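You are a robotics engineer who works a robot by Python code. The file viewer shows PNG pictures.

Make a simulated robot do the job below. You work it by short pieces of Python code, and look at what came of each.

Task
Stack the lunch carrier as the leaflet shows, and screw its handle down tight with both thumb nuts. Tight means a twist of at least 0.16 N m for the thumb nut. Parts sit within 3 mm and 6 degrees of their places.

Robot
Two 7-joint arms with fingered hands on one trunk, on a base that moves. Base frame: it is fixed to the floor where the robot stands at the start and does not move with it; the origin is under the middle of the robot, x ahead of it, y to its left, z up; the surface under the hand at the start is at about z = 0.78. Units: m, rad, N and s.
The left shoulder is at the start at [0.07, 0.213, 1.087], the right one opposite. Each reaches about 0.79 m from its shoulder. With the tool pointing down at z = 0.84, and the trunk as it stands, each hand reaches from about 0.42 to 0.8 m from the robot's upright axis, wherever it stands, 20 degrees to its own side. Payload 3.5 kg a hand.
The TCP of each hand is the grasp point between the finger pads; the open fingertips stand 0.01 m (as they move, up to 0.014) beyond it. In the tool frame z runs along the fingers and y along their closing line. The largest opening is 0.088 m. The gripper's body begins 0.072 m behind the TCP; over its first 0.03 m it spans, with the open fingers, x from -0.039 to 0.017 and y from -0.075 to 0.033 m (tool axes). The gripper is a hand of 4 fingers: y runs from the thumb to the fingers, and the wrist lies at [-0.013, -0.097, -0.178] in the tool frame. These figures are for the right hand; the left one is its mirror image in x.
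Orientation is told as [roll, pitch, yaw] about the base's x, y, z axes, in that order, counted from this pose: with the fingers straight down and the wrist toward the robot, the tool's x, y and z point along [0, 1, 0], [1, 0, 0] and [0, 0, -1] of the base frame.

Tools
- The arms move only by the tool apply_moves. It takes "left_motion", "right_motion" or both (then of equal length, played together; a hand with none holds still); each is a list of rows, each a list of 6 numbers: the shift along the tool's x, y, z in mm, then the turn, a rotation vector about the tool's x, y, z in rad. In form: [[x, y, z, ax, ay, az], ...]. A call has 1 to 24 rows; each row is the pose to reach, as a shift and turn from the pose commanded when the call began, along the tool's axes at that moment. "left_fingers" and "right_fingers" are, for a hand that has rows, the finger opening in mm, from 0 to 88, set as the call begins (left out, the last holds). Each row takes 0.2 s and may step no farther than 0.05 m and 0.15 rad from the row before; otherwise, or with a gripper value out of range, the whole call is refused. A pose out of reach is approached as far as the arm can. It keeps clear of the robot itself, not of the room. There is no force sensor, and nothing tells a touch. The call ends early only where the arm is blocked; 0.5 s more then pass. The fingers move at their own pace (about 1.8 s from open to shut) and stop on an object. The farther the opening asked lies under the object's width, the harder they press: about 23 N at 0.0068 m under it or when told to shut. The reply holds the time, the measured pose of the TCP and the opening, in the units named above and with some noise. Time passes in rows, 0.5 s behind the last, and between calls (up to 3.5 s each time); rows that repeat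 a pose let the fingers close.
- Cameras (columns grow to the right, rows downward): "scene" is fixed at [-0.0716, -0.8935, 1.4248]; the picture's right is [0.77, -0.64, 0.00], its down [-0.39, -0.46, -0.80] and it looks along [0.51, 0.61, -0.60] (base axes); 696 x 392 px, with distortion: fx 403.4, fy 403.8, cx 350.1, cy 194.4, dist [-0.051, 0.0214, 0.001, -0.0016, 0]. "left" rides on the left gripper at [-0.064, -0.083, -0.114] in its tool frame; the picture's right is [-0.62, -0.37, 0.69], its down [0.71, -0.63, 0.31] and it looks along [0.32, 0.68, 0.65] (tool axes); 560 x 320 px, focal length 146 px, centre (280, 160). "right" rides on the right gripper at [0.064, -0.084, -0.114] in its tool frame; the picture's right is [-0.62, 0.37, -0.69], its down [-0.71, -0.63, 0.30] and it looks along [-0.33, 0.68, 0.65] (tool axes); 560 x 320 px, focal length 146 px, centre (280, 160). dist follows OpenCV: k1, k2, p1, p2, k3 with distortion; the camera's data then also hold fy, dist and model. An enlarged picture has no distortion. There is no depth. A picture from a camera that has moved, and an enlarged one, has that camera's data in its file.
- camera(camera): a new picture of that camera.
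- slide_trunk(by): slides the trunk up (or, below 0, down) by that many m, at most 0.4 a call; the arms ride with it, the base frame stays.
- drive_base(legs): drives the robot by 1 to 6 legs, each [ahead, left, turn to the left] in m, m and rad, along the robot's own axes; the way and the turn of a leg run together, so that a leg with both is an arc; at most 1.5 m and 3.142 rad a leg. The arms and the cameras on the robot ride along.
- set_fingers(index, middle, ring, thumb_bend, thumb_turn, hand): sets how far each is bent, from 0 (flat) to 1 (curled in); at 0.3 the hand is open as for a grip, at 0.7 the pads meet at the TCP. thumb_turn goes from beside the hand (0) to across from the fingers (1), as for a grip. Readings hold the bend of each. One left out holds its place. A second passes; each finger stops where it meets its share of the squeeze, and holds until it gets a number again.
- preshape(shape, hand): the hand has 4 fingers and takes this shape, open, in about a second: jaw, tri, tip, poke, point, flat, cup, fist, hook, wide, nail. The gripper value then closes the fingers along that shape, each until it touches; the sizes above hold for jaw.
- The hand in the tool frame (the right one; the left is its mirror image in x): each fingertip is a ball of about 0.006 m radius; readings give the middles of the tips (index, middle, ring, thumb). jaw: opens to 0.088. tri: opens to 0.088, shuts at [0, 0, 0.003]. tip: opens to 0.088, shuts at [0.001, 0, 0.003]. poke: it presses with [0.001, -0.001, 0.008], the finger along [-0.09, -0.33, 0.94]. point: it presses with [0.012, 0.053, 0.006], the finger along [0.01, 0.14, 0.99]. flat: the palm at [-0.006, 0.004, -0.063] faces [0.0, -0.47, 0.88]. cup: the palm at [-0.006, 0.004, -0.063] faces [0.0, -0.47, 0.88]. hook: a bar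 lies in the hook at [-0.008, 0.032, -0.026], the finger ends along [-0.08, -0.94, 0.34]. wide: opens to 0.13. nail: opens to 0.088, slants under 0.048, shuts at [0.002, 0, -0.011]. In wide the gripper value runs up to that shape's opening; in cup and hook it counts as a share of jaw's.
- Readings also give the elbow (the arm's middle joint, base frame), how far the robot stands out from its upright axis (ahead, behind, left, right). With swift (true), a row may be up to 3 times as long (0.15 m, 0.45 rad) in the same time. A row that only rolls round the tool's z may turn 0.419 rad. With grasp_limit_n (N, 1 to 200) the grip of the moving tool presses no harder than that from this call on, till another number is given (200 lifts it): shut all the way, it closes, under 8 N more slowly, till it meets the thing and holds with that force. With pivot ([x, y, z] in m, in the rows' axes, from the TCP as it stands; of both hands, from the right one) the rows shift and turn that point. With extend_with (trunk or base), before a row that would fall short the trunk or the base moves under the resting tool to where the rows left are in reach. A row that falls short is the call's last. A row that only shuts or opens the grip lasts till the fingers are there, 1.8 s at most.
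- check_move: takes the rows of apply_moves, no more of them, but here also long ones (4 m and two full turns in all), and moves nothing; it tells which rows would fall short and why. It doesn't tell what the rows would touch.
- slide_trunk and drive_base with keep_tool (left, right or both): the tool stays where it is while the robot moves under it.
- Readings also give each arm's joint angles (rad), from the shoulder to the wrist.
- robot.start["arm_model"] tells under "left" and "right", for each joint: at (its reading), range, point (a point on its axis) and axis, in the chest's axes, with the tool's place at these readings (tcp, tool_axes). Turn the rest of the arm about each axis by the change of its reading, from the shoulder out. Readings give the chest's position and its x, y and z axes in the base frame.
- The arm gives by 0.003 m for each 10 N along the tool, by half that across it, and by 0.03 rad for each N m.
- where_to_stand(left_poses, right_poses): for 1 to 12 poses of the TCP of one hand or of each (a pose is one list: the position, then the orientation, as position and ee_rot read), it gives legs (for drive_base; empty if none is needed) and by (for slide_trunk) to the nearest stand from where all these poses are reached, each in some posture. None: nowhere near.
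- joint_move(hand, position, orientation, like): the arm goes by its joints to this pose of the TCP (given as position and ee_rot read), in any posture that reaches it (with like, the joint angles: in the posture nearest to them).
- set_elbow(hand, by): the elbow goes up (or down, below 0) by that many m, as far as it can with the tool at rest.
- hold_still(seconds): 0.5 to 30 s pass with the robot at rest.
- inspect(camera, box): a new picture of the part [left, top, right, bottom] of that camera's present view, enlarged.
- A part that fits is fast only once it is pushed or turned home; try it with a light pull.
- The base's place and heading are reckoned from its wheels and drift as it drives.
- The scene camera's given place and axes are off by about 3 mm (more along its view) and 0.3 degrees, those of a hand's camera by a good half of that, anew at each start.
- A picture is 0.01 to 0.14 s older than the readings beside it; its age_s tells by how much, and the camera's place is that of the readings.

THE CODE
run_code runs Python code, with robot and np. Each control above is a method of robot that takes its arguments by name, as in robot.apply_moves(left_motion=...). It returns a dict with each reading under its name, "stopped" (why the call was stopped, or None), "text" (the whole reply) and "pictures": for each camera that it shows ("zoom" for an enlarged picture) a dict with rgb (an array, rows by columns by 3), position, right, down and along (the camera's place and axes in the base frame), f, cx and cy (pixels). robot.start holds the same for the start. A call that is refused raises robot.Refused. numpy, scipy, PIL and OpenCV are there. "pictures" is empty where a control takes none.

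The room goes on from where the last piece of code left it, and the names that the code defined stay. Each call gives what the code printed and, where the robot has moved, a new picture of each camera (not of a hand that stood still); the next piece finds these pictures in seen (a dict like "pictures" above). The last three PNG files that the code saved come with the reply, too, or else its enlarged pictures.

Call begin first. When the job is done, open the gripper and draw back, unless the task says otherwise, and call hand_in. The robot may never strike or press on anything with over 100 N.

Request:
begin()

```text
The code runs in /workdir/runs/start0.
time: 0.0
left_position: [0.5213, 0.035, 1.0556]
left_ee_rot: [0.0, 0.002, 0.0]
left_width: 0.0875
left_shape: jaw
left_bend: [0.3, 0.3, 0.3, 0.3, 0.97]
left_fingertips: [[-0.0055, 0.0486, 0.0016], [0.0089, 0.0507, 0.003], [0.0237, 0.0497, 0.0001], [-0.0001, -0.0503, 0.0005]]
left_joint angles: [2.723, 0.021, 0.726, 1.751, 0.682, -0.368, 0.105]
left_elbow: [0.2079, 0.1995, 1.3473]
right_position: [0.3715, -0.421, 1.1109]
right_ee_rot: [0.003, 0.002, -0.002]
right_width: 0.0875
right_shape: jaw
right_bend: [0.3, 0.3, 0.3, 0.3, 0.97]
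right_fingertips: [[0.0052, 0.0486, 0.0022], [-0.0088, 0.05, 0.0027], [-0.0227, 0.05, -0.0001], [-0.0007, -0.0503, 0.0009]]
right_joint angles: [2.964, -0.075, -1.178, 1.974, -0.967, -0.559, -0.353]
right_elbow: [0.1329, -0.2179, 1.3739]
trunk travel left (down, up): [-0.65, 0.19]
robot x, y, heading: [0.0022, -0.0007, -0.002]
stands out: [0.584, 0.265, 0.278, 0.481]
chest position: [0.0022, -0.0006, 1.0868]
chest axes: [[1.0, 0.0, -0.0023], [0.0, 1.0, 0.001], [0.0023, -0.001, 1.0]]
at 0 s; pictures: scene, right, left
```

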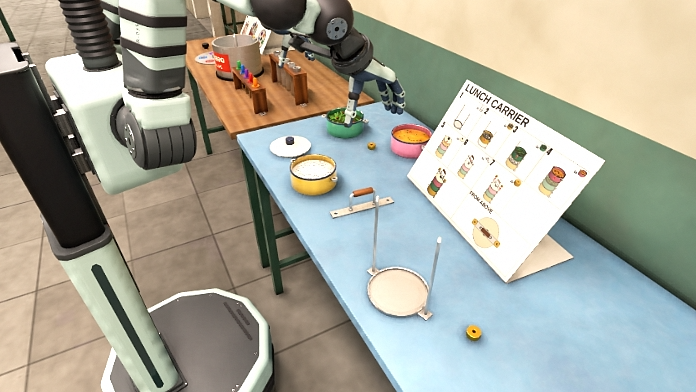

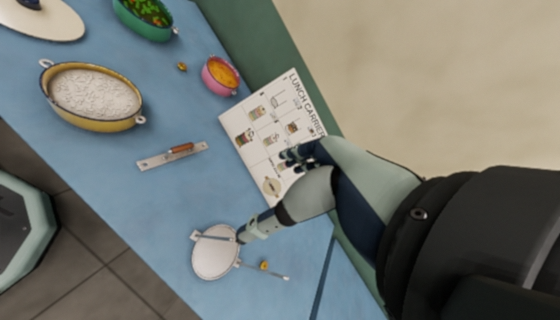

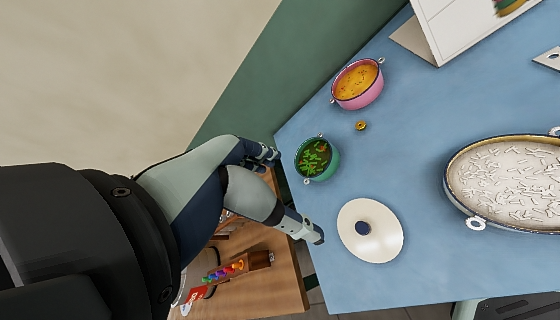

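```python
r=robot.inspect(camera="scene", box=[400,70,620,290])
print(r['text']); 
from PIL import Image
Image.fromarray(r['pictures']['zoom']['rgb']).save('z0.png')
print(r['pictures']['zoom']['rgb'].shape)
print(robot.start.keys())
print(robot.start['arm_model'])
for k,v in robot.start['pictures'].items(): print(k,{a:b for a,b in v.items() if a!='rgb'})
```

```text
1.73 times; it has an f, cx and cy of its own
(390, 696, 3)
dict_keys(['stopped', 'text', 'time', 'left_position', 'left_ee_rot', 'left_width', 'left_shape', 'left_bend', 'left_fingertips', 'left_joint angles', 'left_elbow', 'right_position', 'right_ee_rot', 'right_width', 'right_shape', 'right_bend', 'right_fingertips', 'right_joint angles', 'right_elbow', 'trunk travel left (down, up)', 'robot x, y, heading', 'stands out', 'chest position', 'chest axes', 'pictures', 'arm_model'])
{'left': {'at': [2.72306, 0.02182, 0.72588, 1.75022, 0.68312, -0.36879, 0.1042], 'range': [[-1.15192, 2.96706], [-0.40143, 2.56563], [-2.56563, 2.56563], [0.03491, 2.51327], [-1.46608, 1.46608], [-2.00713, 2.00713], [-3.00197, 3.00197]], 'point': [[0.0675, 0.1465, 0.0002], [0.0675, 0.214, 0.0001], [0.1033, 0.216, 0.081], [0.2068, 0.2015, 0.2616], [0.3563, 0.053, 0.187], [0.4177, 0.0503, 0.149], [0.451, 0.0503, 0.1052]], 'axis': [[0.0, -1.0, 0.001], [-0.9146, 0.0004, 0.4044], [-0.4043, -0.0227, -0.9143], [0.6004, 0.7475, -0.2841], [0.521, -0.0961, 0.8482], [-0.0828, -0.9946, -0.0619], [-0.6046, 0.0008, 0.7965]], 'slides': [False, False, False, False, False, False, False], 'tcp': [0.5152, 0.0375, -0.0285], 'tool_axes': [[0.0, 1.0, -0.001], [1.0, 0.0, 0.0035], [0.0035, -0.001, -1.0]]}, 'right': {'at': [2.96322, -0.0747, -1.17757, 1.97344, -0.96726, -0.55885, -0.35186], 'range': [[-1.15192, 2.96706], [-0.40143, 2.56563], [-2.56563, 2.56563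], [0.03491, 2.51327], [-1.46608, 1.46608], [-2.00713, 2.00713], [-3.00197, 3.00197]], 'point': [[0.0675, -0.1443, 0.0005], [0.0675, -0.2118, 0.0005], [0.083, -0.2051, 0.0874], [0.1303, -0.2162, 0.2903], [0.2036, -0.4189, 0.2315], [0.2694, -0.4322, 0.2044], [0.3026, -0.4322, 0.1606]], 'axis': [[0.0, -1.0, 0.001], [0.9845, -0.0002, -0.1752], [0.1747, 0.0756, 0.9817], [0.9044, 0.3819, -0.1903], [-0.3133, 0.2914, -0.9039], [-0.2747, -0.9389, -0.2074], [0.6047, -0.0009, -0.7965]], 'slides': [False, False, False, False, False, False, False], 'tcp': [0.3669, -0.4198, 0.027], 'tool_axes': [[0.0002, 1.0, -0.001], [1.0, -0.0002, 0.0036], [0.0036, -0.001, -1.0]]}}
scene {'position': array([-0.0716, -0.8935,  1.4248]), 'right': array([ 0.7675, -0.6411,  0.    ]), 'down': array([-0.3856, -0.4616, -0.7989]), 'along': array([ 0.5122,  0.6131, -0.6015]), 'f': 403.4, 'cx': 350.1, 'cy': 194.4, 'fy': 403.8, 'dist': array([-0.051 ,  0.0214,  0.001 , -0.0016,  0.    ]), 'model': 'radial', 'age_s': 0.129}
right {'position': array([ 0.2898, -0.356 ,  1.2267]), 'right': array([ 0.3687, -0.6214,  0.6913]), 'down': array([-0.631 , -0.7134, -0.3045]), 'along': array([ 0.6825, -0.324 , -0.6552]), 'f': 146.0, 'cx': 280.0, 'cy': 160.0, 'age_s': 0.12}
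left {'position': array([ 0.4377, -0.0293,  1.1703]), 'right': array([-0.3687, -0.6197, -0.6928]), 'down': array([-0.6309,  0.7142, -0.3031]), 'along': array([ 0.6826,  0.3254, -0.6543]), 'f': 146.0, 'cx': 280.0, 'cy': 160.0, 'age_s': 0.113}
at 0 s; pictures: z0.png
```

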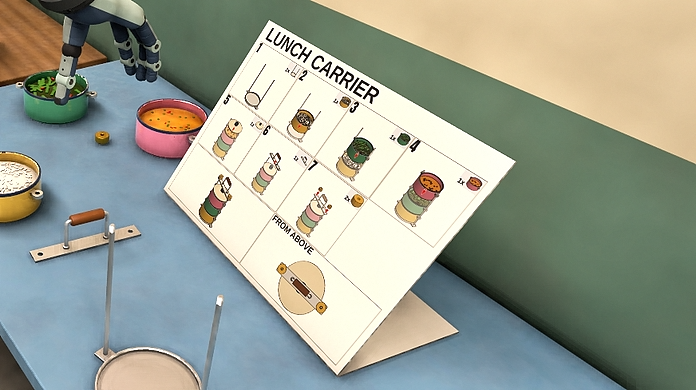

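```python
def zoom(cam,box,name):
    r=robot.inspect(camera=cam, box=box)
    p=r['pictures']['zoom']
    Image.fromarray(p['rgb']).save(name)
    return p
z1=zoom('scene',[430,100,530,160],'z1.png')
z2=zoom('scene',[490,130,600,210],'z2.png')
z3=zoom('scene',[410,140,530,210],'z3.png')
```

```text
at 0 s; pictures: z1.png, z2.png, z3.png
```

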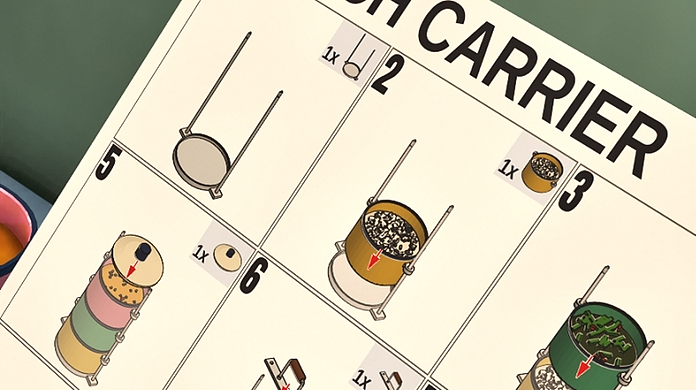

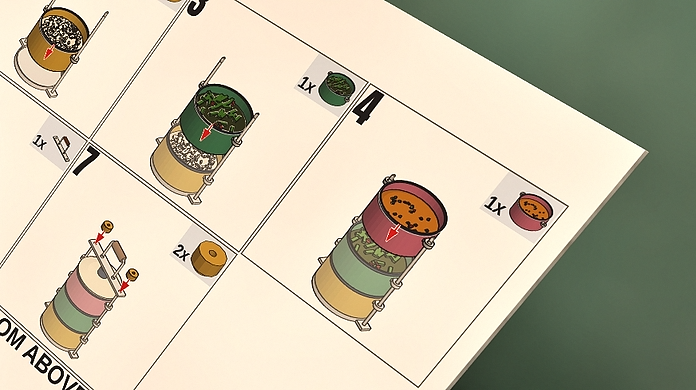

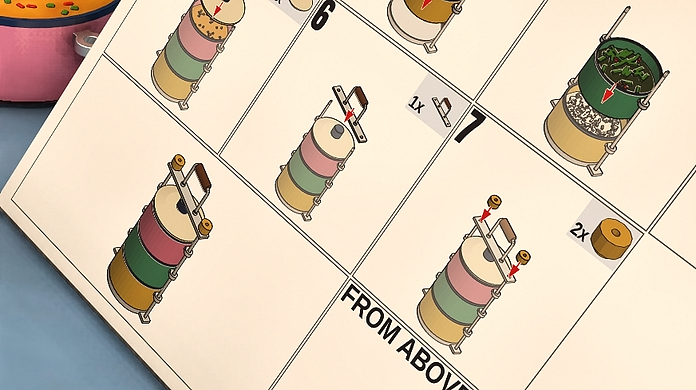

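```python
z4=zoom('scene',[440,190,530,260],'z4.png')
z5=zoom('scene',[320,180,500,350],'z5.png')
z6=zoom('scene',[260,100,440,220],'z6.png')
```

```text
at 0 s; pictures: z4.png, z5.png, z6.png
```

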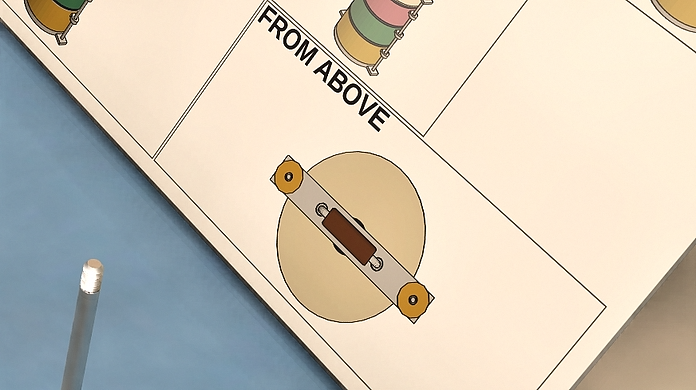

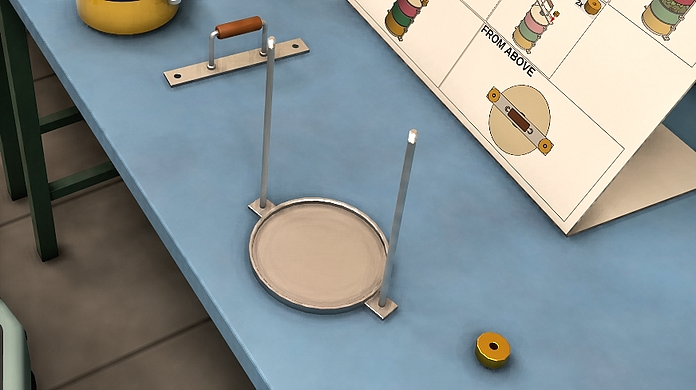

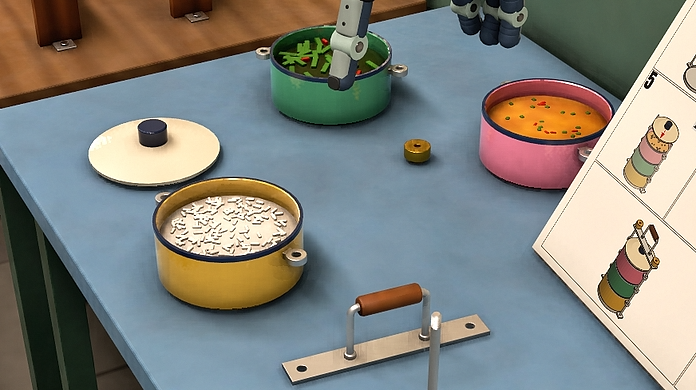

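```python
import cv2
from scipy.spatial.transform import Rotation as Rot
np.set_printoptions(precision=4, suppress=True, linewidth=150)
def ray(p,u,v):
    if 'dist' in p and p.get('dist') is not None and np.any(p['dist']):
        K=np.array([[p['f'],0,p['cx']],[0,p.get('fy',p['f']),p['cy']],[0,0,1]])
        xy=cv2.undistortPoints(np.array([[[u,v]]],float),K,np.array(p['dist'],float))[0,0]
    else:
        xy=[(u-p['cx'])/p['f'],(v-p['cy'])/p.get('fy',p['f'])]
    d=np.array(p['right'])*xy[0]+np.array(p['down'])*xy[1]+np.array(p['along'])
    return np.array(p['position'],float),d/np.linalg.norm(d)
def onz(p,u,v,z):
    o,d=ray(p,u,v); return o+d*(z-o[2])/d[2]
def proj(p,X):
    X=np.atleast_2d(X)-p['position']
    c=np.stack([X@p['right'],X@p['down'],X@p['along']],1)
    x=c[:,0]/c[:,2]; y=c[:,1]/c[:,2]
    if 'dist' in p and p.get('dist') is not None and np.any(p['dist']):
        k1,k2,p1,p2,k3=p['dist']; r2=x*x+y*y; s=1+k1*r2+k2*r2*r2+k3*r2**3
        x,y=x*s+2*p1*x*y+p2*(r2+2*x*x), y*s+p1*(r2+2*y*y)+2*p2*x*y
    return np.stack([x*p['f']+p['cx'],y*p.get('fy',p['f'])+p['cy']],1)
def tri(obs):
    A=np.zeros((3,3));b=np.zeros(3)
    for p,u,v in obs:
        o,d=ray(p,u,v); M=np.eye(3)-np.outer(d,d); A+=M;b+=M@o
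    X=np.linalg.solve(A,b)
    return X,[np.round(proj(p,X)[0]-[u,v],1) for p,u,v in obs]
print({a:b for a,b in z5.items() if a!='rgb'})
S0=robot.start['pictures']
for n,(u,v,z) in dict(rodA=(263,207,.784),rodB=(382,305,.784),nut=(493,347,.792),h1=(178,76,.783),h2=(295,46,.783),tray=(320,253,.79)).items():
    print(n,onz(z5,u,v,z))
for n,(u,v,z) in dict(yel=(229,219,.83),grn=(331,52,.83),pink=(547,111,.83),lid=(154,150,.785),knob=(152,125,.80),nut=(417,146,.792),ye1=(295,256,.825),ye2=(162,197,.825),g1=(264,52,.825),g2=(399,69,.825)).items():
    print(n,onz(z6,u,v,z))
print(tri([(z5,493,347),(S0['right'],264,266)]))
print(tri([(z5,412,132),(S0['right'],287,278)]))
print(tri([(z6,417,146),(S0['right'],182,67),(S0['left'],361,125)]))
print(tri([(z6,152,125),(S0['left'],362,228)]))
print(tri([(z6,295,256),(S0['right'],141,120),(S0['left'],556,131)]))
print(tri([(z6,162,197),(S0['right'],46,63),(S0['left'],476,223)]))
```

```text
{'position': array([-0.0716, -0.8935,  1.4248]), 'right': array([ 0.7675, -0.6411,  0.    ]), 'down': array([-0.3856, -0.4616, -0.7989]), 'along': array([ 0.5122,  0.6131, -0.6015]), 'f': 913.7, 'cx': 209.7, 'cy': 32.8, 'age_s': 0.129}
rodA [ 0.3394 -0.4789  0.784 ]
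rodB [ 0.3422 -0.6228  0.784 ]
nut [ 0.3744 -0.7089  0.792 ]
h1 [ 0.3976 -0.2776  0.783 ]
h2 [ 0.5338 -0.3213  0.783 ]
tray [ 0.3377 -0.5542  0.79  ]
yel [ 0.4368 -0.1307  0.83  ]
grn [0.6998 0.0566 0.83  ]
pink [ 0.7775 -0.1718  0.83  ]
lid [0.4909 0.0733 0.785 ]
knob [0.5029 0.0927 0.8   ]
nut [ 0.6838 -0.0936  0.792 ]
ye1 [ 0.45   -0.2028  0.825 ]
ye2 [ 0.417  -0.0591  0.825 ]
g1 [0.6532 0.109  0.825 ]
g2 [ 0.7346 -0.0093  0.825 ]
(array([ 0.3738, -0.709 ,  0.7925]), [array([-0.1,  0.1]), array([ 0.1, -0.1])])
(array([ 0.3436, -0.6209,  0.9791]), [array([ 0.6, -0.4]), array([-0.2,  0.1])])
(array([ 0.6779, -0.1018,  0.7984]), [array([ 1.5, -0.5]), array([-0. , -0.3]), array([0.4, 0.5])])
(array([0.4896, 0.0645, 0.817 ]), [array([ 2.9, -0.2]), array([0.3, 1.5])])
(array([ 0.4538, -0.2052,  0.8265]), [array([ 5.5, -1.9]), array([-0.1, -0. ]), array([2.9, 3.2])])
(array([ 0.418 , -0.0662,  0.83  ]), [array([ 5.1, -1.9]), array([-0.4,  0.9]), array([0.9, 3. ])])
at 0 s; pictures: none, as the robot has not moved
```

```python
for uv in [(237,135),(402,391),(375,103),(695,312)]:
    print(onz(S0['scene'],*uv,.78))
a1=zoom('scene',[275,148,355,198],'a1.png')
a2=zoom('right',[20,40,160,145],'a2.png')
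a3=zoom('right',[175,210,305,295],'a3.png')
```

```text
[0.3996 0.256  0.78  ]
[ 0.2024 -0.6976  0.78  ]
[0.9223 0.1477 0.78  ]
[ 0.7526 -0.9636  0.78  ]
at 0 s; pictures: a1.png, a2.png, a3.png
```

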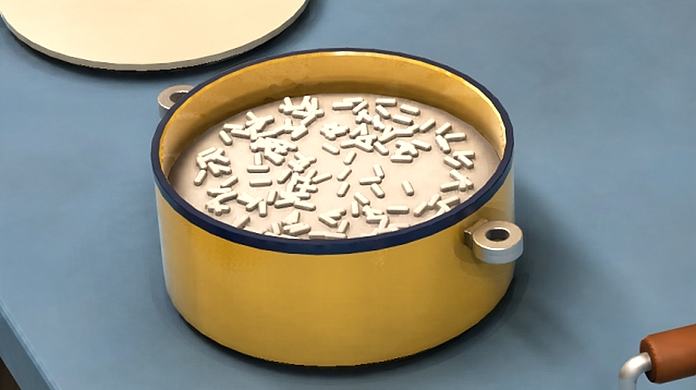

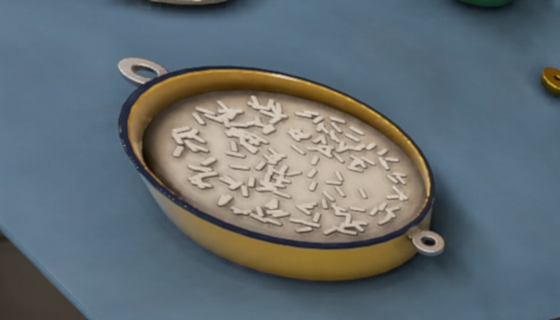

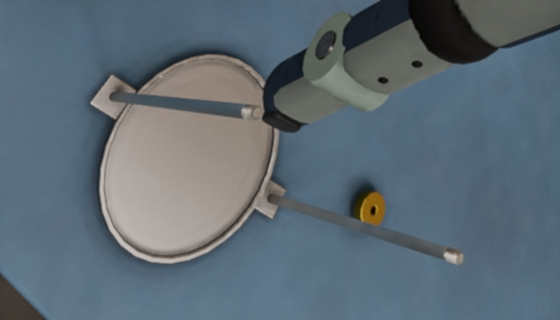

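```python
b1=zoom('scene',[350,258,450,325],'b1.png')
b2=zoom('scene',[320,178,405,225],'b2.png')
b3=zoom('scene',[420,225,460,255],'b3.png')
```

```text
at 0 s; pictures: b1.png, b2.png, b3.png
```

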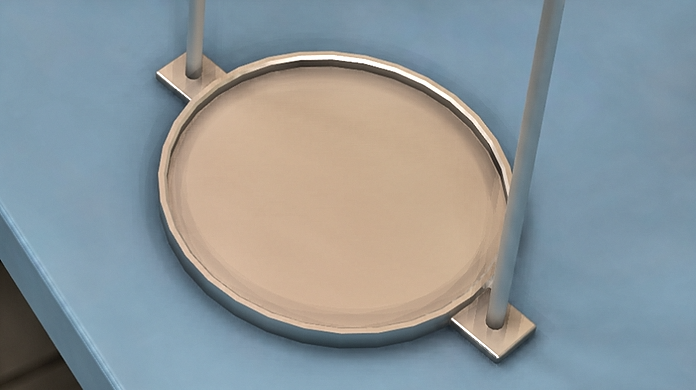

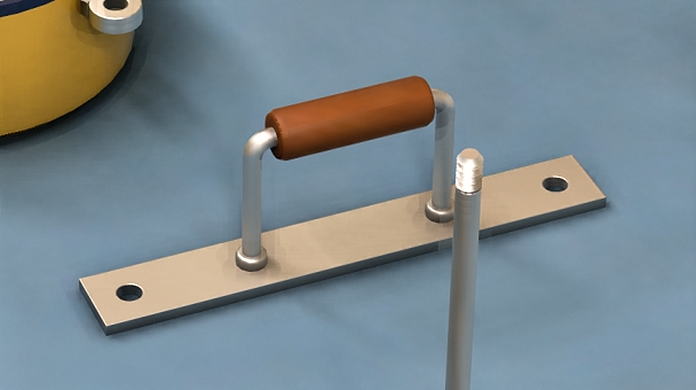

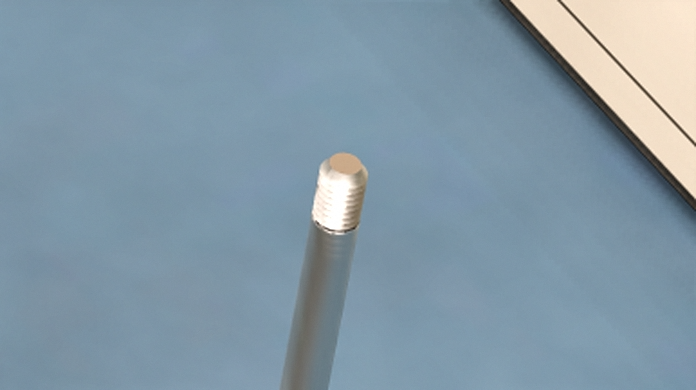

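```python
from scipy.optimize import least_squares
def fitcirc(pts):
    P=np.array(pts)[:,:2]
    A=np.c_[2*P,np.ones(len(P))]; s=np.linalg.lstsq(A,(P**2).sum(1),rcond=None)[0]
    r=np.sqrt(s[2]+s[0]**2+s[1]**2); return s[:2],r,np.abs(np.linalg.norm(P-s[:2],axis=1)-r).max()
print(a1['f'],a2['f'],b1['f'])
rim=[(151,155),(514,143),(335,47),(335,253),(200,225),(470,211),(200,85),(470,78)]
for z in (.825,.83,.835,.84):
    print(z,fitcirc([onz(a1,u,v,z) for u,v in rim]))
bot=[(200,334),(260,359),(340,366),(420,354),(480,322)]
print('bot',fitcirc([onz(a1,u,v,.78) for u,v in bot]))
print(tri([(a1,497,234),(a2,428,241)]))
print(tri([(a1,180,96),(a2,146,72)]))
print('rodA base',tri([(b1,194,73),(a3,114,96)]))
print('rodB base',tri([(b1,496,322),(a3,273,199)]))
print('rodA top',tri([(b2,470,153),(a3,257,113)]))
print('rodB top',tri([(b3,345,163),(a3,459,258)]))
print('corner',tri([(b1,156,72),(a3,91,103)]))
tr=[(159,180),(330,51),(350,334),(200,279),(450,93),(200,93),(440,316)]
print('tray',fitcirc([onz(b1,u,v,.79) for u,v in tr]))
for uv in [(80,279),(107,327),(606,197),(573,155),(129,292),(555,184),(251,256),(441,208)]: print(onz(b2,*uv,.784))
```

```text
3137.9 445.0 2314.6
0.825 (array([ 0.4423, -0.1209]), np.float64(0.06442898843620845), np.float64(0.0015609892891908228))
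0.83 (array([ 0.438 , -0.1274]), np.float64(0.06389190117014747), np.float64(0.0015479767075912282))
0.835 (array([ 0.4337, -0.1338]), np.float64(0.06335481390409269), np.float64(0.001534964125984889))
0.84 (array([ 0.4294, -0.1403]), np.float64(0.06281772663803688), np.float64(0.0015219515443800624))
bot (array([ 0.4394, -0.1256]), np.float64(0.06374549326257126), np.float64(0.0006197585258468502))
(array([ 0.4535, -0.2022,  0.8258]), [array([ 4.8, -0.9]), array([-2.9,  0. ])])
(array([ 0.4211, -0.0605,  0.8243]), [array([6.3, 0.8]), array([-7.1, -2. ])])
rodA base (array([ 0.3416, -0.478 ,  0.7838]), [array([ 2.7, -0.7]), array([-1.6,  0.7])])
rodB base (array([ 0.3434, -0.6231,  0.7854]), [array([ 3.5, -1.4]), array([-1.4,  0.9])])
rodA top (array([ 0.3412, -0.478 ,  0.9812]), [array([ 2.8, -1.2]), array([-1.4,  0.8])])
rodB top (array([ 0.3436, -0.6217,  0.9805]), [array([0.1, 0.2]), array([ 0.1, -0.2])])
corner (array([ 0.3316, -0.4686,  0.7836]), [array([ 3.5, -0.9]), array([-2.2,  1. ])])
tray (array([ 0.3394, -0.551 ]), np.float64(0.06180315658824397), np.float64(0.0011342780045467751))
[ 0.3888 -0.2634  0.784 ]
[ 0.3812 -0.2865  0.784 ]
[ 0.5409 -0.3374  0.784 ]
[ 0.5483 -0.3151  0.784 ]
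[ 0.3965 -0.2778  0.784 ]
[ 0.5332 -0.3223  0.784 ]
[ 0.4361 -0.2883  0.784 ]
[ 0.4972 -0.3082  0.784 ]
at 0 s; pictures: none, as the robot has not moved
```

```python
r=robot.preshape(shape='wide',hand='right'); print(r['text'])
c1=zoom('scene',[325,45,425,125],'c1.png')
```

```text
time: 0.9
left_position: [0.5209, 0.0352, 1.056]
left_ee_rot: [0.0, 0.002, 0.0]
left_width: 0.0875
left_shape: jaw
left_bend: [0.3, 0.3, 0.3, 0.3, 0.97]
left_fingertips: [[-0.0055, 0.0486, 0.0016], [0.0089, 0.0507, 0.003], [0.0237, 0.0497, 0.0001], [-0.0001, -0.0503, 0.0005]]
left_joint angles: [2.724, 0.021, 0.726, 1.751, 0.684, -0.372, 0.103]
left_elbow: [0.2079, 0.2015, 1.3487]
right_position: [0.3712, -0.4208, 1.111]
right_ee_rot: [0.003, 0.002, -0.002]
right_width: 0.1189
right_shape: wide
right_bend: [0.13, 0.16, 0.13, 0.0, 1.0]
right_fingertips: [[0.0051, 0.0671, -0.0083], [-0.0096, 0.0702, -0.0092], [-0.0225, 0.0702, -0.0137], [-0.0003, -0.0695, -0.0121]]
right_joint angles: [2.964, -0.075, -1.178, 1.974, -0.967, -0.56, -0.351]
right_elbow: [0.1303, -0.2192, 1.3794]
trunk travel left (down, up): [-0.65, 0.19]
robot x, y, heading: [0.0022, -0.0007, -0.002]
stands out: [0.584, 0.265, 0.278, 0.481]
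chest position: [0.0022, -0.0006, 1.0868]
chest axes: [[1.0, 0.0, -0.0023], [0.0, 1.0, 0.001], [0.0023, -0.001, 1.0]]
at 2 s; pictures: scene, right, c1.png
```

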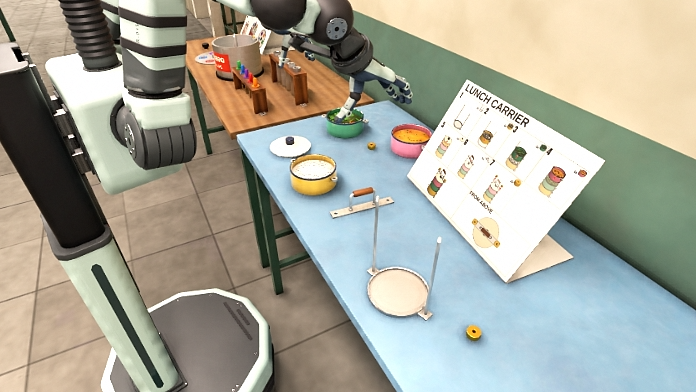

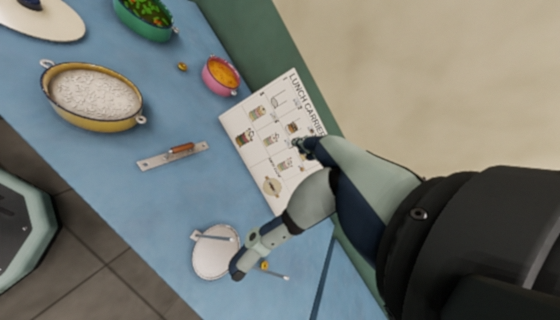

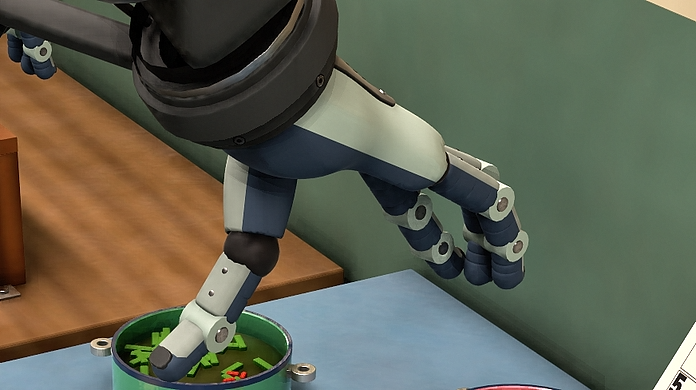

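```python
def fing(r,h='right'):
    print(r[h+'_shape'],r[h+'_width'],r[h+'_bend'],np.array(r[h+'_fingertips']).round(4).tolist())
r=robot.hold_still(seconds=1); fing(r)
for b in (0.0,0.05,0.1,0.15,0.2,0.3):
    r=robot.set_fingers(index=b,middle=b,ring=b,thumb_bend=b,thumb_turn=1.0,hand='right'); fing(r)
for t in (0.9,0.8,0.6):
    r=robot.set_fingers(index=0.1,middle=0.1,ring=0.1,thumb_bend=0,thumb_turn=t,hand='right'); fing(r)
r=robot.preshape(shape='wide',hand='right'); fing(r)
for w in (130,120,110,100):
    r=robot.apply_moves(right_motion=[[0]*6]*3,right_fingers=w); fing(r)
print(r['text'])
```

```text
wide 0.1291 [0.13, 0.15, 0.12, 0.0, 1.0] [[0.0048, 0.071, -0.012], [-0.0086, 0.071, -0.0098], [-0.0218, 0.0704, -0.0142], [-0.0004, -0.0707, -0.0127]]
fingers 0.1322 [0.0, 0.04, 0.0, 0.09, 1.0] [[0.0104, 0.0801, -0.0198], [-0.0093, 0.0847, -0.0131], [-0.0265, 0.0818, -0.0197], [0.002, -0.0658, -0.0056]]
fingers 0.1267 [0.05, 0.05, 0.05, 0.09, 0.97] [[0.0096, 0.0768, -0.0154], [-0.0081, 0.0828, -0.0107], [-0.027, 0.0772, -0.0157], [0.0013, -0.0651, -0.0055]]
fingers 0.1183 [0.1, 0.1, 0.1, 0.16, 0.96] [[0.0079, 0.0724, -0.0113], [-0.0095, 0.0787, -0.0055], [-0.026, 0.0727, -0.0115], [0.0012, -0.0603, -0.0034]]
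fingers 0.1121 [0.16, 0.15, 0.15, 0.14, 1.0] [[0.0065, 0.0674, -0.0076], [-0.0091, 0.0713, -0.0024], [-0.0251, 0.0676, -0.0083], [0.0015, -0.0601, -0.0022]]
fingers 0.104 [0.19, 0.2, 0.2, 0.22, 0.97] [[0.007, 0.0622, -0.0038], [-0.0084, 0.0635, 0.0002], [-0.0246, 0.0622, -0.0042], [0.0002, -0.0574, -0.0013]]
fingers 0.0834 [0.31, 0.3, 0.3, 0.3, 0.97] [[0.0051, 0.0482, 0.0034], [-0.0087, 0.0499, 0.0029], [-0.0231, 0.0511, 0.0], [0.0006, -0.0495, 0.001]]
fingers 0.1136 [0.19, 0.12, 0.1, 0.0, 0.87] [[0.007, 0.063, -0.0032], [-0.0093, 0.0762, -0.0068], [-0.0256, 0.0732, -0.0109], [0.0148, -0.0675, -0.0074]]
fingers 0.1224 [0.11, 0.1, 0.1, 0.02, 0.76] [[0.0079, 0.0706, -0.0097], [-0.0092, 0.0774, -0.0059], [-0.0265, 0.0729, -0.0114], [0.0269, -0.0665, -0.0085]]
fingers 0.127 [0.09, 0.1, 0.1, 0.07, 0.6] [[0.0085, 0.0723, -0.0111], [-0.0092, 0.0774, -0.0059], [-0.0265, 0.0729, -0.0114], [0.0497, -0.064, -0.0189]]
wide 0.1253 [0.15, 0.17, 0.14, 0.0, 1.0] [[0.0051, 0.0677, -0.0102], [-0.0084, 0.0693, -0.0097], [-0.0238, 0.0691, -0.0117], [-0.0009, -0.0688, -0.0114]]
wide 0.1298 [0.13, 0.16, 0.12, 0.0, 1.0] [[0.005, 0.0696, -0.0134], [-0.0094, 0.0693, -0.0112], [-0.0232, 0.0711, -0.0142], [0.0, -0.0704, -0.0128]]
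wide 0.1203 [0.18, 0.19, 0.17, 0.0, 1.0] [[0.0052, 0.0653, -0.0078], [-0.0086, 0.0661, -0.0071], [-0.0229, 0.0663, -0.0104], [0.0, -0.0657, -0.008]]
wide 0.1106 [0.22, 0.23, 0.21, 0.0, 1.0] [[0.0047, 0.0615, -0.0044], [-0.0096, 0.0602, -0.004], [-0.0234, 0.0615, -0.0068], [0.0004, -0.0619, -0.0055]]
wide 0.1011 [0.27, 0.26, 0.25, 0.05, 0.98] [[0.0051, 0.0553, -0.0008], [-0.0091, 0.0561, 0.0002], [-0.0227, 0.0557, -0.0032], [-0.0003, -0.0561, -0.0017]]
time: 18.9
left_position: [0.5213, 0.0348, 1.0553]
left_ee_rot: [0.0, 0.002, 0.0]
left_width: 0.0875
left_shape: jaw
left_bend: [0.3, 0.3, 0.3, 0.3, 0.97]
left_fingertips: [[-0.0055, 0.0486, 0.0016], [0.0089, 0.0507, 0.003], [0.0237, 0.0497, 0.0001], [-0.0001, -0.0503, 0.0005]]
left_joint angles: [2.723, 0.021, 0.726, 1.749, 0.684, -0.37, 0.105]
left_elbow: [0.2104, 0.2007, 1.3468]
right_position: [0.3704, -0.42, 1.1124]
right_ee_rot: [0.003, 0.002, -0.002]
right_width: 0.1011
right_shape: wide
right_bend: [0.27, 0.26, 0.25, 0.05, 0.98]
right_fingertips: [[0.0051, 0.0553, -0.0008], [-0.0091, 0.0561, 0.0002], [-0.0227, 0.0557, -0.0032], [-0.0003, -0.0561, -0.0017]]
right_joint angles: [2.967, -0.079, -1.18, 1.976, -0.969, -0.564, -0.351]
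right_elbow: [0.1338, -0.2157, 1.378]
right joints allow a turn about the tool's z of: [0.524, -1.222]
trunk travel left (down, up): [-0.65, 0.19]
robot x, y, heading: [0.0022, -0.0007, -0.002]
stands out: [0.584, 0.265, 0.278, 0.48]
chest position: [0.0021, -0.0006, 1.0868]
chest axes: [[1.0, 0.0, -0.0022], [0.0, 1.0, 0.001], [0.0022, -0.001, 1.0]]
at 19 s; pictures: scene, right
```

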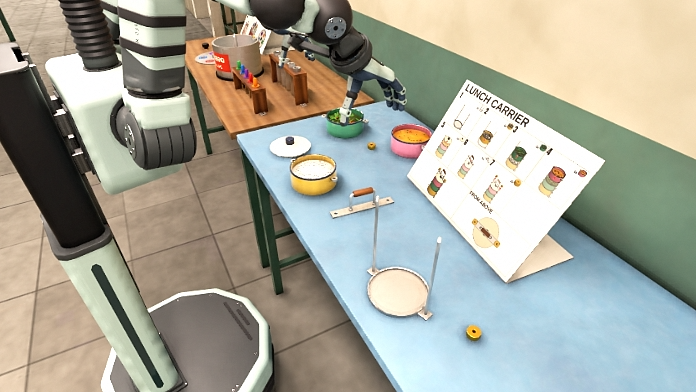

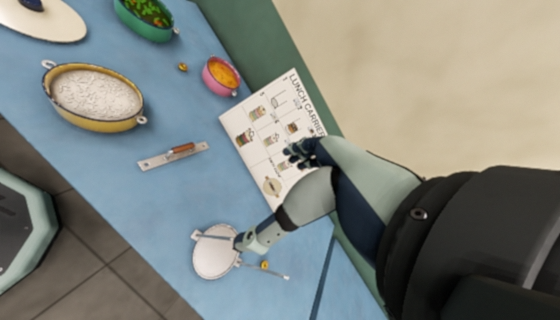

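```python
r=robot.apply_moves(right_motion=[[0]*6]*5,right_fingers=124); fing(r)
c1=zoom('scene',[325,55,425,125],'c1.png')
R0=np.array([[0,1,0],[1,0,0],[0,0,-1.]]).T
def Rof(rpy): return Rot.from_euler('xyz',rpy).as_matrix()@R0
def pose(r,h): return np.array(r[h+'_position']),Rof(r[h+'_ee_rot'])
P,R=pose(r,'right')
img=c1['rgb'].copy()
for y in np.arange(-.08,.081,.02):
    for z in np.arange(-.1,.021,.02):
        uv=proj(c1,P+R@np.array([0,y,z]))[0]
        cv2.circle(img,(int(uv[0]),int(uv[1])),2,(255,0,0) if abs(y)>1e-6 and abs(z)>1e-6 else (255,255,0),-1)
for t in r['right_fingertips']:
    uv=proj(c1,P+R@np.array(t))[0]; cv2.circle(img,(int(uv[0]),int(uv[1])),3,(0,255,255),-1)
Image.fromarray(img).resize((1392,780)).save('c1.png')
c2=zoom('right',[210,125,350,290],'c2.png')
```

```text
wide 0.1234 [0.16, 0.17, 0.15, 0.0, 1.0] [[0.0051, 0.0684, -0.0086], [-0.0093, 0.0678, -0.0095], [-0.023, 0.0681, -0.012], [-0.0006, -0.0681, -0.0094]]
at 21 s; pictures: scene, right, c1.png, c2.png
```

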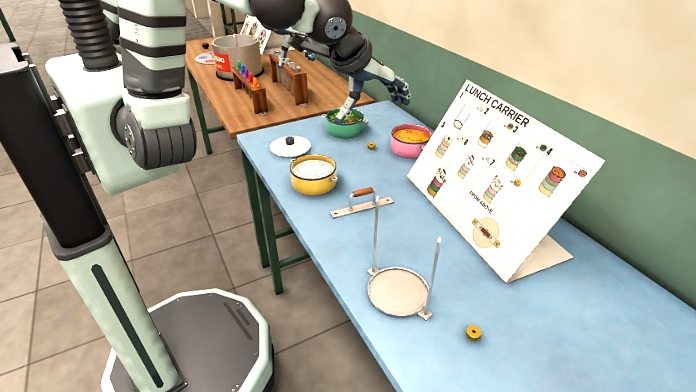

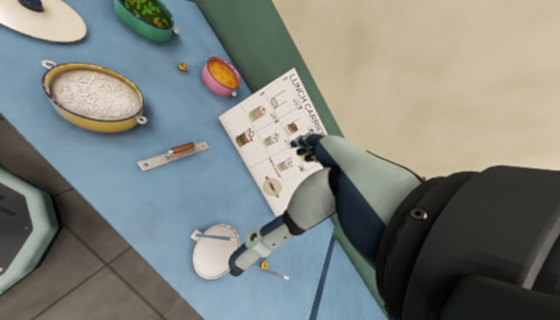

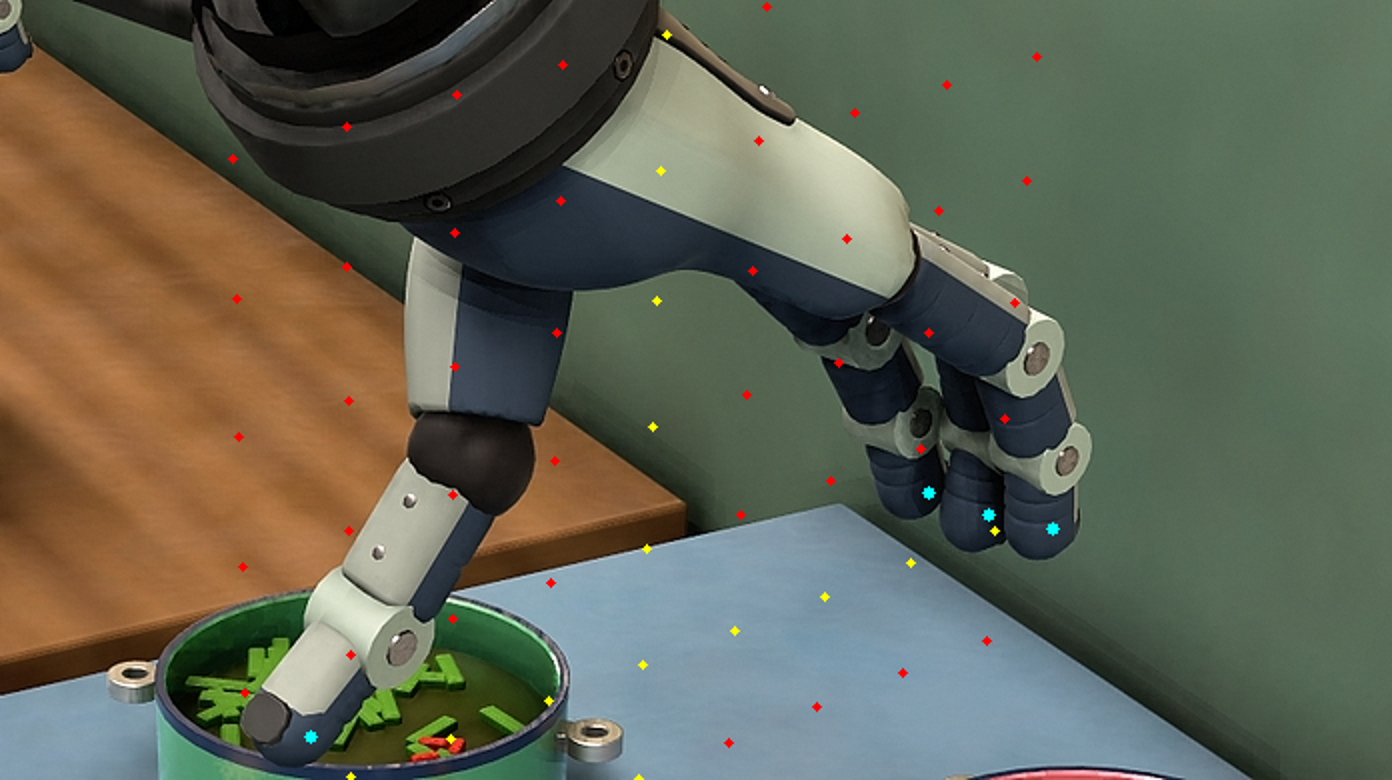

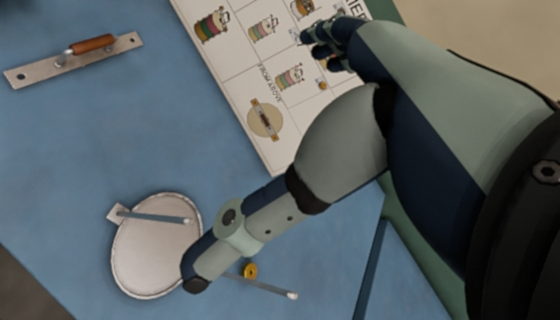

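```python
AM=robot.start['arm_model']
def fk(h,q):
    m=AM[h]; R=np.eye(3); t=np.zeros(3); pts=[]
    for i in range(7):
        a=np.array(m['axis'][i]); a=a/np.linalg.norm(a); p=np.array(m['point'][i])
        pts.append(R@p+t)
        Ri=Rot.from_rotvec(a*(q[i]-m['at'][i])).as_matrix()
        t=t+R@(p-Ri@p); R=R@Ri
    return R@np.array(m['tcp'])+t, R@np.array(m['tool_axes']).T, pts
def ik(h,P,R,q0,chest,heading=0):
    lo,hi=np.array(AM[h]['range']).T
    Rc=Rot.from_euler('z',heading).as_matrix()
    Pl=Rc.T@(P-chest); Rl=Rc.T@R
    def f(q):
        p,r,_=fk(h,q); return np.r_[p-Pl,0.2*Rot.from_matrix(r@Rl.T).as_rotvec(),0.0005*(q-q0)]
    s=least_squares(f,np.clip(q0,lo+.031,hi-.031),bounds=(lo+.03,hi-.03),max_nfev=60)
    return s.x,np.linalg.norm(s.fun[:6])
def Rz(deg): return Rof([0,0,np.radians(deg)])
def rpy(R): return Rot.from_matrix(R@R0.T).as_euler('xyz')
last=r
cmd={'right':[np.array([0.3712,-0.4208,1.111]),Rof([0.003,0.002,-0.002])],'left':[np.array([0.5212,0.035,1.0556]),Rof([0,0.002,0])]}
def rowsfor(h,poses):
    P0,R_0=cmd[h]
    return [list(map(float,np.r_[R_0.T@(P-P0)*1000,Rot.from_matrix(R_0.T@R).as_rotvec()])) for P,R in poses]
def interp(Pa,Ra,Pb,Rb,step=0.03,rstep=0.1):
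    rv=Rot.from_matrix(Ra.T@Rb).as_rotvec()
    n=max(1,int(np.ceil(np.linalg.norm(Pb-Pa)/step-1e-6)),int(np.ceil(np.linalg.norm(rv)/rstep-1e-6)))
    return [(Pa+(Pb-Pa)*k/n,Ra@Rot.from_rotvec(rv*k/n).as_matrix()) for k in range(1,n+1)]
def play(h,poses,fingers=None,**kw):
    global last
    for i in range(0,len(poses),24):
        ch=poses[i:i+24]; a={h+'_motion':rowsfor(h,ch)}
        if fingers is not None and i==0: a[h+'_fingers']=fingers
        last=robot.apply_moves(**a,**kw)
        P,R=pose(last,h)
        e=np.linalg.norm(P-ch[-1][0])
        if last['stopped'] or e>0.008 or 'short' in last['text']:
            print('!!',last['stopped'],e,last['text']); cmd[h]=[P,R]; raise RuntimeError('move fell short')
        cmd[h]=[ch[-1][0].copy(),ch[-1][1].copy()]
    return last
def goto(h,P=None,R=None,step=0.03,rstep=0.1,fingers=None,hold=0,**kw):
    P=cmd[h][0] if P is None else np.array(P,float); R=cmd[h][1] if R is None else R
    return play(h,interp(*cmd[h],P,R,step,rstep)+[(P,R)]*hold,fingers,**kw)
def rel(h,d,**kw): return goto(h,cmd[h][0]+np.array(d,float),**kw)
def st(h='right',r=None):
    r=r or last
    print(h,'t',r['time'],'P',r[h+'_position'],'rpy',r[h+'_ee_rot'],'err mm',((np.array(r[h+'_position'])-cmd[h][0])*1000).round(1),'w',r[h+'_width'],'q',r[h+'_joint angles'],'elb',r[h+'_elbow'])
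q0=np.array(r['right_joint angles'])
for ch in ([0,0,1.087],[0,0,1.2],[0,-0.1,1.2],[-0.05,-0.2,1.2]):
    print('chest',ch)
    for n,P,y in [('yel',(.4375,-.131,.82),13),('grn',(.694,.05,.82),35),('pink',(.775,-.172,.82),0),('fr lo',(.342,-.55,.82),0),('fr hi',(.342,-.55,1.05),0)]:
        q,e=ik('right',np.array(P),Rz(y),q0,np.array(ch)); print(' ',n,q.round(2),round(e,4))
d1=zoom('left',[325,50,395,115],'d1.png'); d2=zoom('left',[285,125,345,190],'d2.png'); d3=zoom('right',[195,50,250,100],'d3.png')
```

```text
chest [0, 0, 1.087]
  yel [ 2.41 -0.37 -0.09  2.29 -0.34  0.54 -0.  ] 0.0
  grn [ 1.51 -0.32  0.2   0.2  -0.01 -0.7  -0.37] 0.0023
  pink [ 1.51 -0.05 -0.05  0.2  -0.   -0.61  0.07] 0.0204
  fr lo [ 2.46  0.74 -1.06  1.78 -0.87 -0.04 -0.92] 0.0
  fr hi [ 2.88  0.35 -1.3   1.7  -0.96 -0.55 -0.57] 0.0
chest [0, 0, 1.2]
  yel [ 1.98 -0.37 -0.12  2.08 -0.22  0.75  0.06] 0.0
  grn [ 1.3  -0.31  0.19  0.2  -0.   -0.45 -0.45] 0.0248
  pink [ 1.32 -0.05 -0.09  0.2  -0.   -0.37  0.11] 0.044
  fr lo [ 2.03  0.93 -0.71  1.58 -0.87  0.11 -0.94] 0.0
  fr hi [ 2.7   0.5  -1.24  1.82 -0.91 -0.28 -0.78] 0.0
chest [0, -0.1, 1.2]
  yel [ 2.   -0.37  0.32  1.96  0.32  0.62  0.29] 0.0
  grn [ 1.33 -0.37  0.66  0.32  0.23 -0.21 -0.84] 0.0613
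  pink [ 1.31 -0.22 -0.31  0.2  -0.   -0.37  0.39] 0.0542
  fr lo [ 2.    0.73 -0.68  1.95 -0.9   0.4  -1.04] 0.0
  fr hi [ 2.7   0.25 -1.19  2.22 -0.89 -0.1  -0.83] 0.0
chest [-0.05, -0.2, 1.2]
  yel [ 1.83 -0.37  0.58  1.53  0.57  0.36  0.14] 0.0
  grn [ 1.1  -0.37  2.03  0.34  0.24  0.33 -2.22] 0.1406
  pink [ 1.3  -0.35 -0.51  0.2   0.   -0.29  0.65] 0.1165
  fr lo [ 1.87  0.25 -0.59  2.08 -0.89  0.7  -0.68] 0.0
  fr hi [ 2.62 -0.08 -0.95  2.36 -0.87  0.09 -0.55] 0.0
at 21 s; pictures: d1.png, d2.png, d3.png
```

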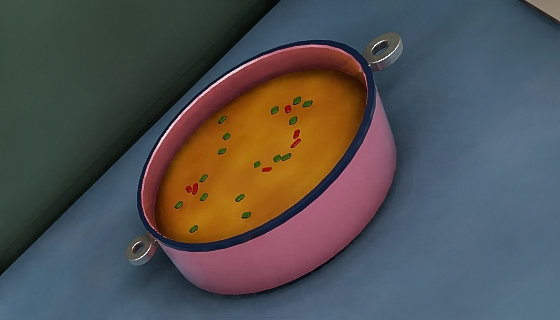

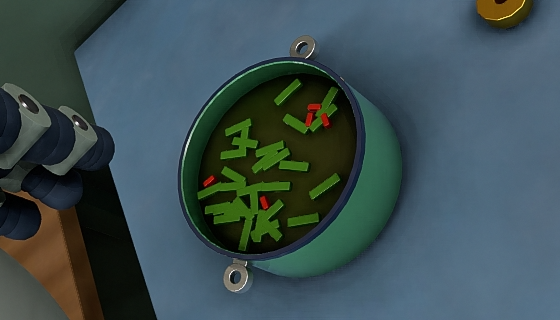

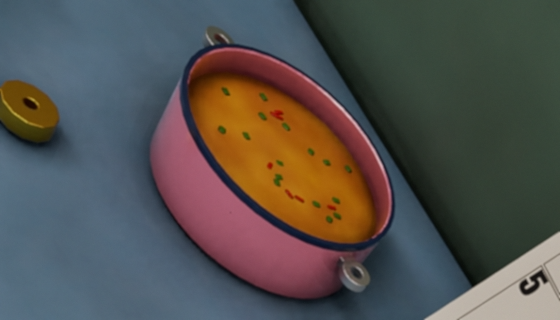

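```python
print('pink lugs',tri([(d1,381,46),(d3,356,273)]),tri([(d1,139,248),(d3,219,39)]))
print('green lugs',onz(d2,303,46,.8255),onz(d2,235,277,.8255))
goto('left',[0.45,0.28,1.08]); st('left')
def trunk(by,**kw):
    global last
    last=robot.slide_trunk(by=by,**kw)
    if 'keep_tool' not in kw:
        for h in cmd: cmd[h][0]=cmd[h][0]+[0,0,by]
    print(last['stopped'],last['chest position'])
trunk(0.1); st('left'); st('right')
Pv=np.array([0.42,-0.45,1.17])
d=Pv-S0['scene']['position']; d/=np.linalg.norm(d)
xa=d; za=np.array([0,0,-1.]); za=za-xa*(za@xa); za/=np.linalg.norm(za); Rv=np.c_[xa,np.cross(za,xa),za]
print(rpy(Rv))
print(robot.check_move(right_motion=rowsfor('right',[(Pv,Rv)]))['text'])
```

```text
pink lugs (array([ 0.7538, -0.247 ,  0.8306]), [array([0.9, 1.2]), array([ 0.9, -0.7])]) (array([ 0.7912, -0.1097,  0.8312]), [array([0.4, 0.4]), array([ 0.3, -0.4])])
green lugs [ 0.7397 -0.0156  0.8255] [0.6578 0.1047 0.8255]
left t 23.6 P [0.448, 0.2805, 1.0813] rpy [0.0, 0.002, 0.0] err mm [-2.   0.5  1.3] w 0.0875 q [2.909, 0.923, 0.785, 2.063, 1.208, -0.257, -0.546] elb [0.1363, 0.4365, 1.2719]
None [0.0037, 0.001, 1.1822]
left t 25.4 P [0.4478, 0.2816, 1.1806] rpy [-0.001, 0.004, 0.0] err mm [-2.2  1.6  0.6] w 0.0875 q [2.906, 0.923, 0.801, 2.054, 1.222, -0.262, -0.552] elb [0.1362, 0.4379, 1.3637]
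right t 25.4 P [0.3712, -0.4194, 1.2125] rpy [0.003, 0.003, -0.002] err mm [0.  1.4 1.5] w 0.1234 q [2.964, -0.08, -1.183, 1.967, -0.979, -0.569, -0.34] elb [0.1333, -0.2149, 1.4742]
[-0.3674  0.     -0.8368]
right hand would fall short: row 1 (row 1: the arm would meet the robot's body; short by 0.035 m and 0.436 rad; another posture of the arm reaches the last pose; with extend_with the robot looks for a place from which the rows are in reach)
right fingertips at the last pose, as now bent (base frame): [[0.471, -0.495, 1.178], [0.461, -0.504, 1.183], [0.453, -0.512, 1.191], [0.377, -0.397, 1.18]]
at 25 s; pictures: scene, right, left
```

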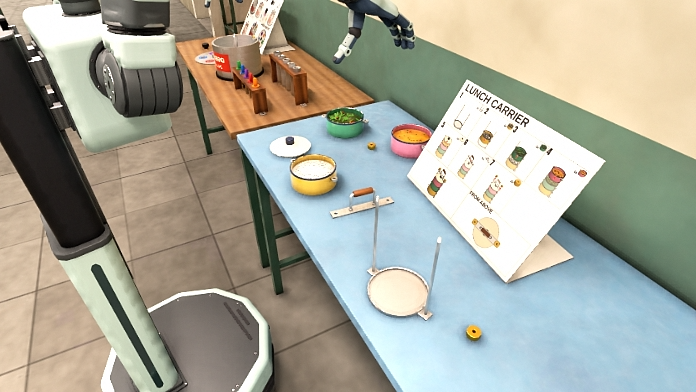

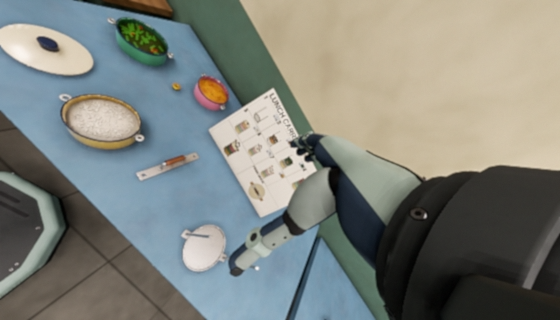

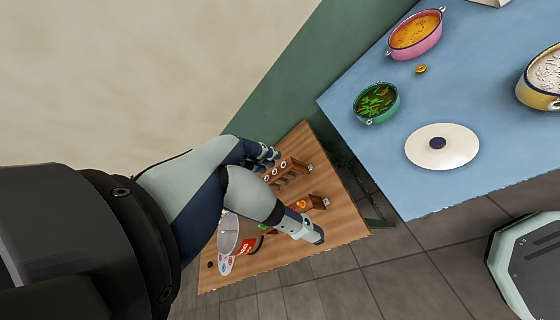

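```python
for Pv in ([0.45,-0.45,1.12],[0.5,-0.45,1.12],[0.42,-0.55,1.13]):
  for e in ([-0.37,0,-0.8],[-0.2,0,-0.7],[0,0,-0.7],[-0.37,-0.3,-0.8]):
    t=robot.check_move(right_motion=rowsfor('right',[(np.array(Pv),Rof(e))]))['text']
    print(Pv,e,t[:130].replace('\n',' | '))
```

```text
[0.45, -0.45, 1.12] [-0.37, 0, -0.8] right hand would fall short: row 1 (row 1: the arm would meet the robot's body; short by 0.055 m and 0.401 rad; another posture of
[0.45, -0.45, 1.12] [-0.2, 0, -0.7] every row is in reach | right fingertips at the last pose, as now bent (base frame): [[0.506, -0.489, 1.129], [0.497, -0.499, 1.132]
[0.45, -0.45, 1.12] [0, 0, -0.7] every row is in reach | right fingertips at the last pose, as now bent (base frame): [[0.505, -0.49, 1.13], [0.496, -0.501, 1.13], [
[0.45, -0.45, 1.12] [-0.37, -0.3, -0.8] right hand would fall short: row 1 (row 1: the arm would meet the robot's body; short by 0.071 m and 0.559 rad; another posture of
[0.5, -0.45, 1.12] [-0.37, 0, -0.8] right hand would fall short: row 1 (row 1: the arm would meet the robot's body; short by 0.062 m and 0.349 rad; another posture of
[0.5, -0.45, 1.12] [-0.2, 0, -0.7] every row is in reach | right fingertips at the last pose, as now bent (base frame): [[0.556, -0.489, 1.129], [0.547, -0.499, 1.132]
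[0.5, -0.45, 1.12] [0, 0, -0.7] every row is in reach | right fingertips at the last pose, as now bent (base frame): [[0.555, -0.49, 1.13], [0.546, -0.501, 1.131], 
[0.5, -0.45, 1.12] [-0.37, -0.3, -0.8] right hand would fall short: row 1 (row 1: the arm would meet the robot's body; short by 0.092 m and 0.559 rad; another posture of
[0.42, -0.55, 1.13] [-0.37, 0, -0.8] every row is in reach | right fingertips at the last pose, as now bent (base frame): [[0.473, -0.593, 1.138], [0.464, -0.602, 1.143]
[0.42, -0.55, 1.13] [-0.2, 0, -0.7] every row is in reach | right fingertips at the last pose, as now bent (base frame): [[0.476, -0.589, 1.14], [0.467, -0.599, 1.142],
[0.42, -0.55, 1.13] [0, 0, -0.7] every row is in reach | right fingertips at the last pose, as now bent (base frame): [[0.475, -0.59, 1.141], [0.466, -0.601, 1.141],
[0.42, -0.55, 1.13] [-0.37, -0.3, -0.8] every row is in reach | right fingertips at the last pose, as now bent (base frame): [[0.47, -0.59, 1.158], [0.459, -0.598, 1.163],
at 25 s; pictures: scene
```

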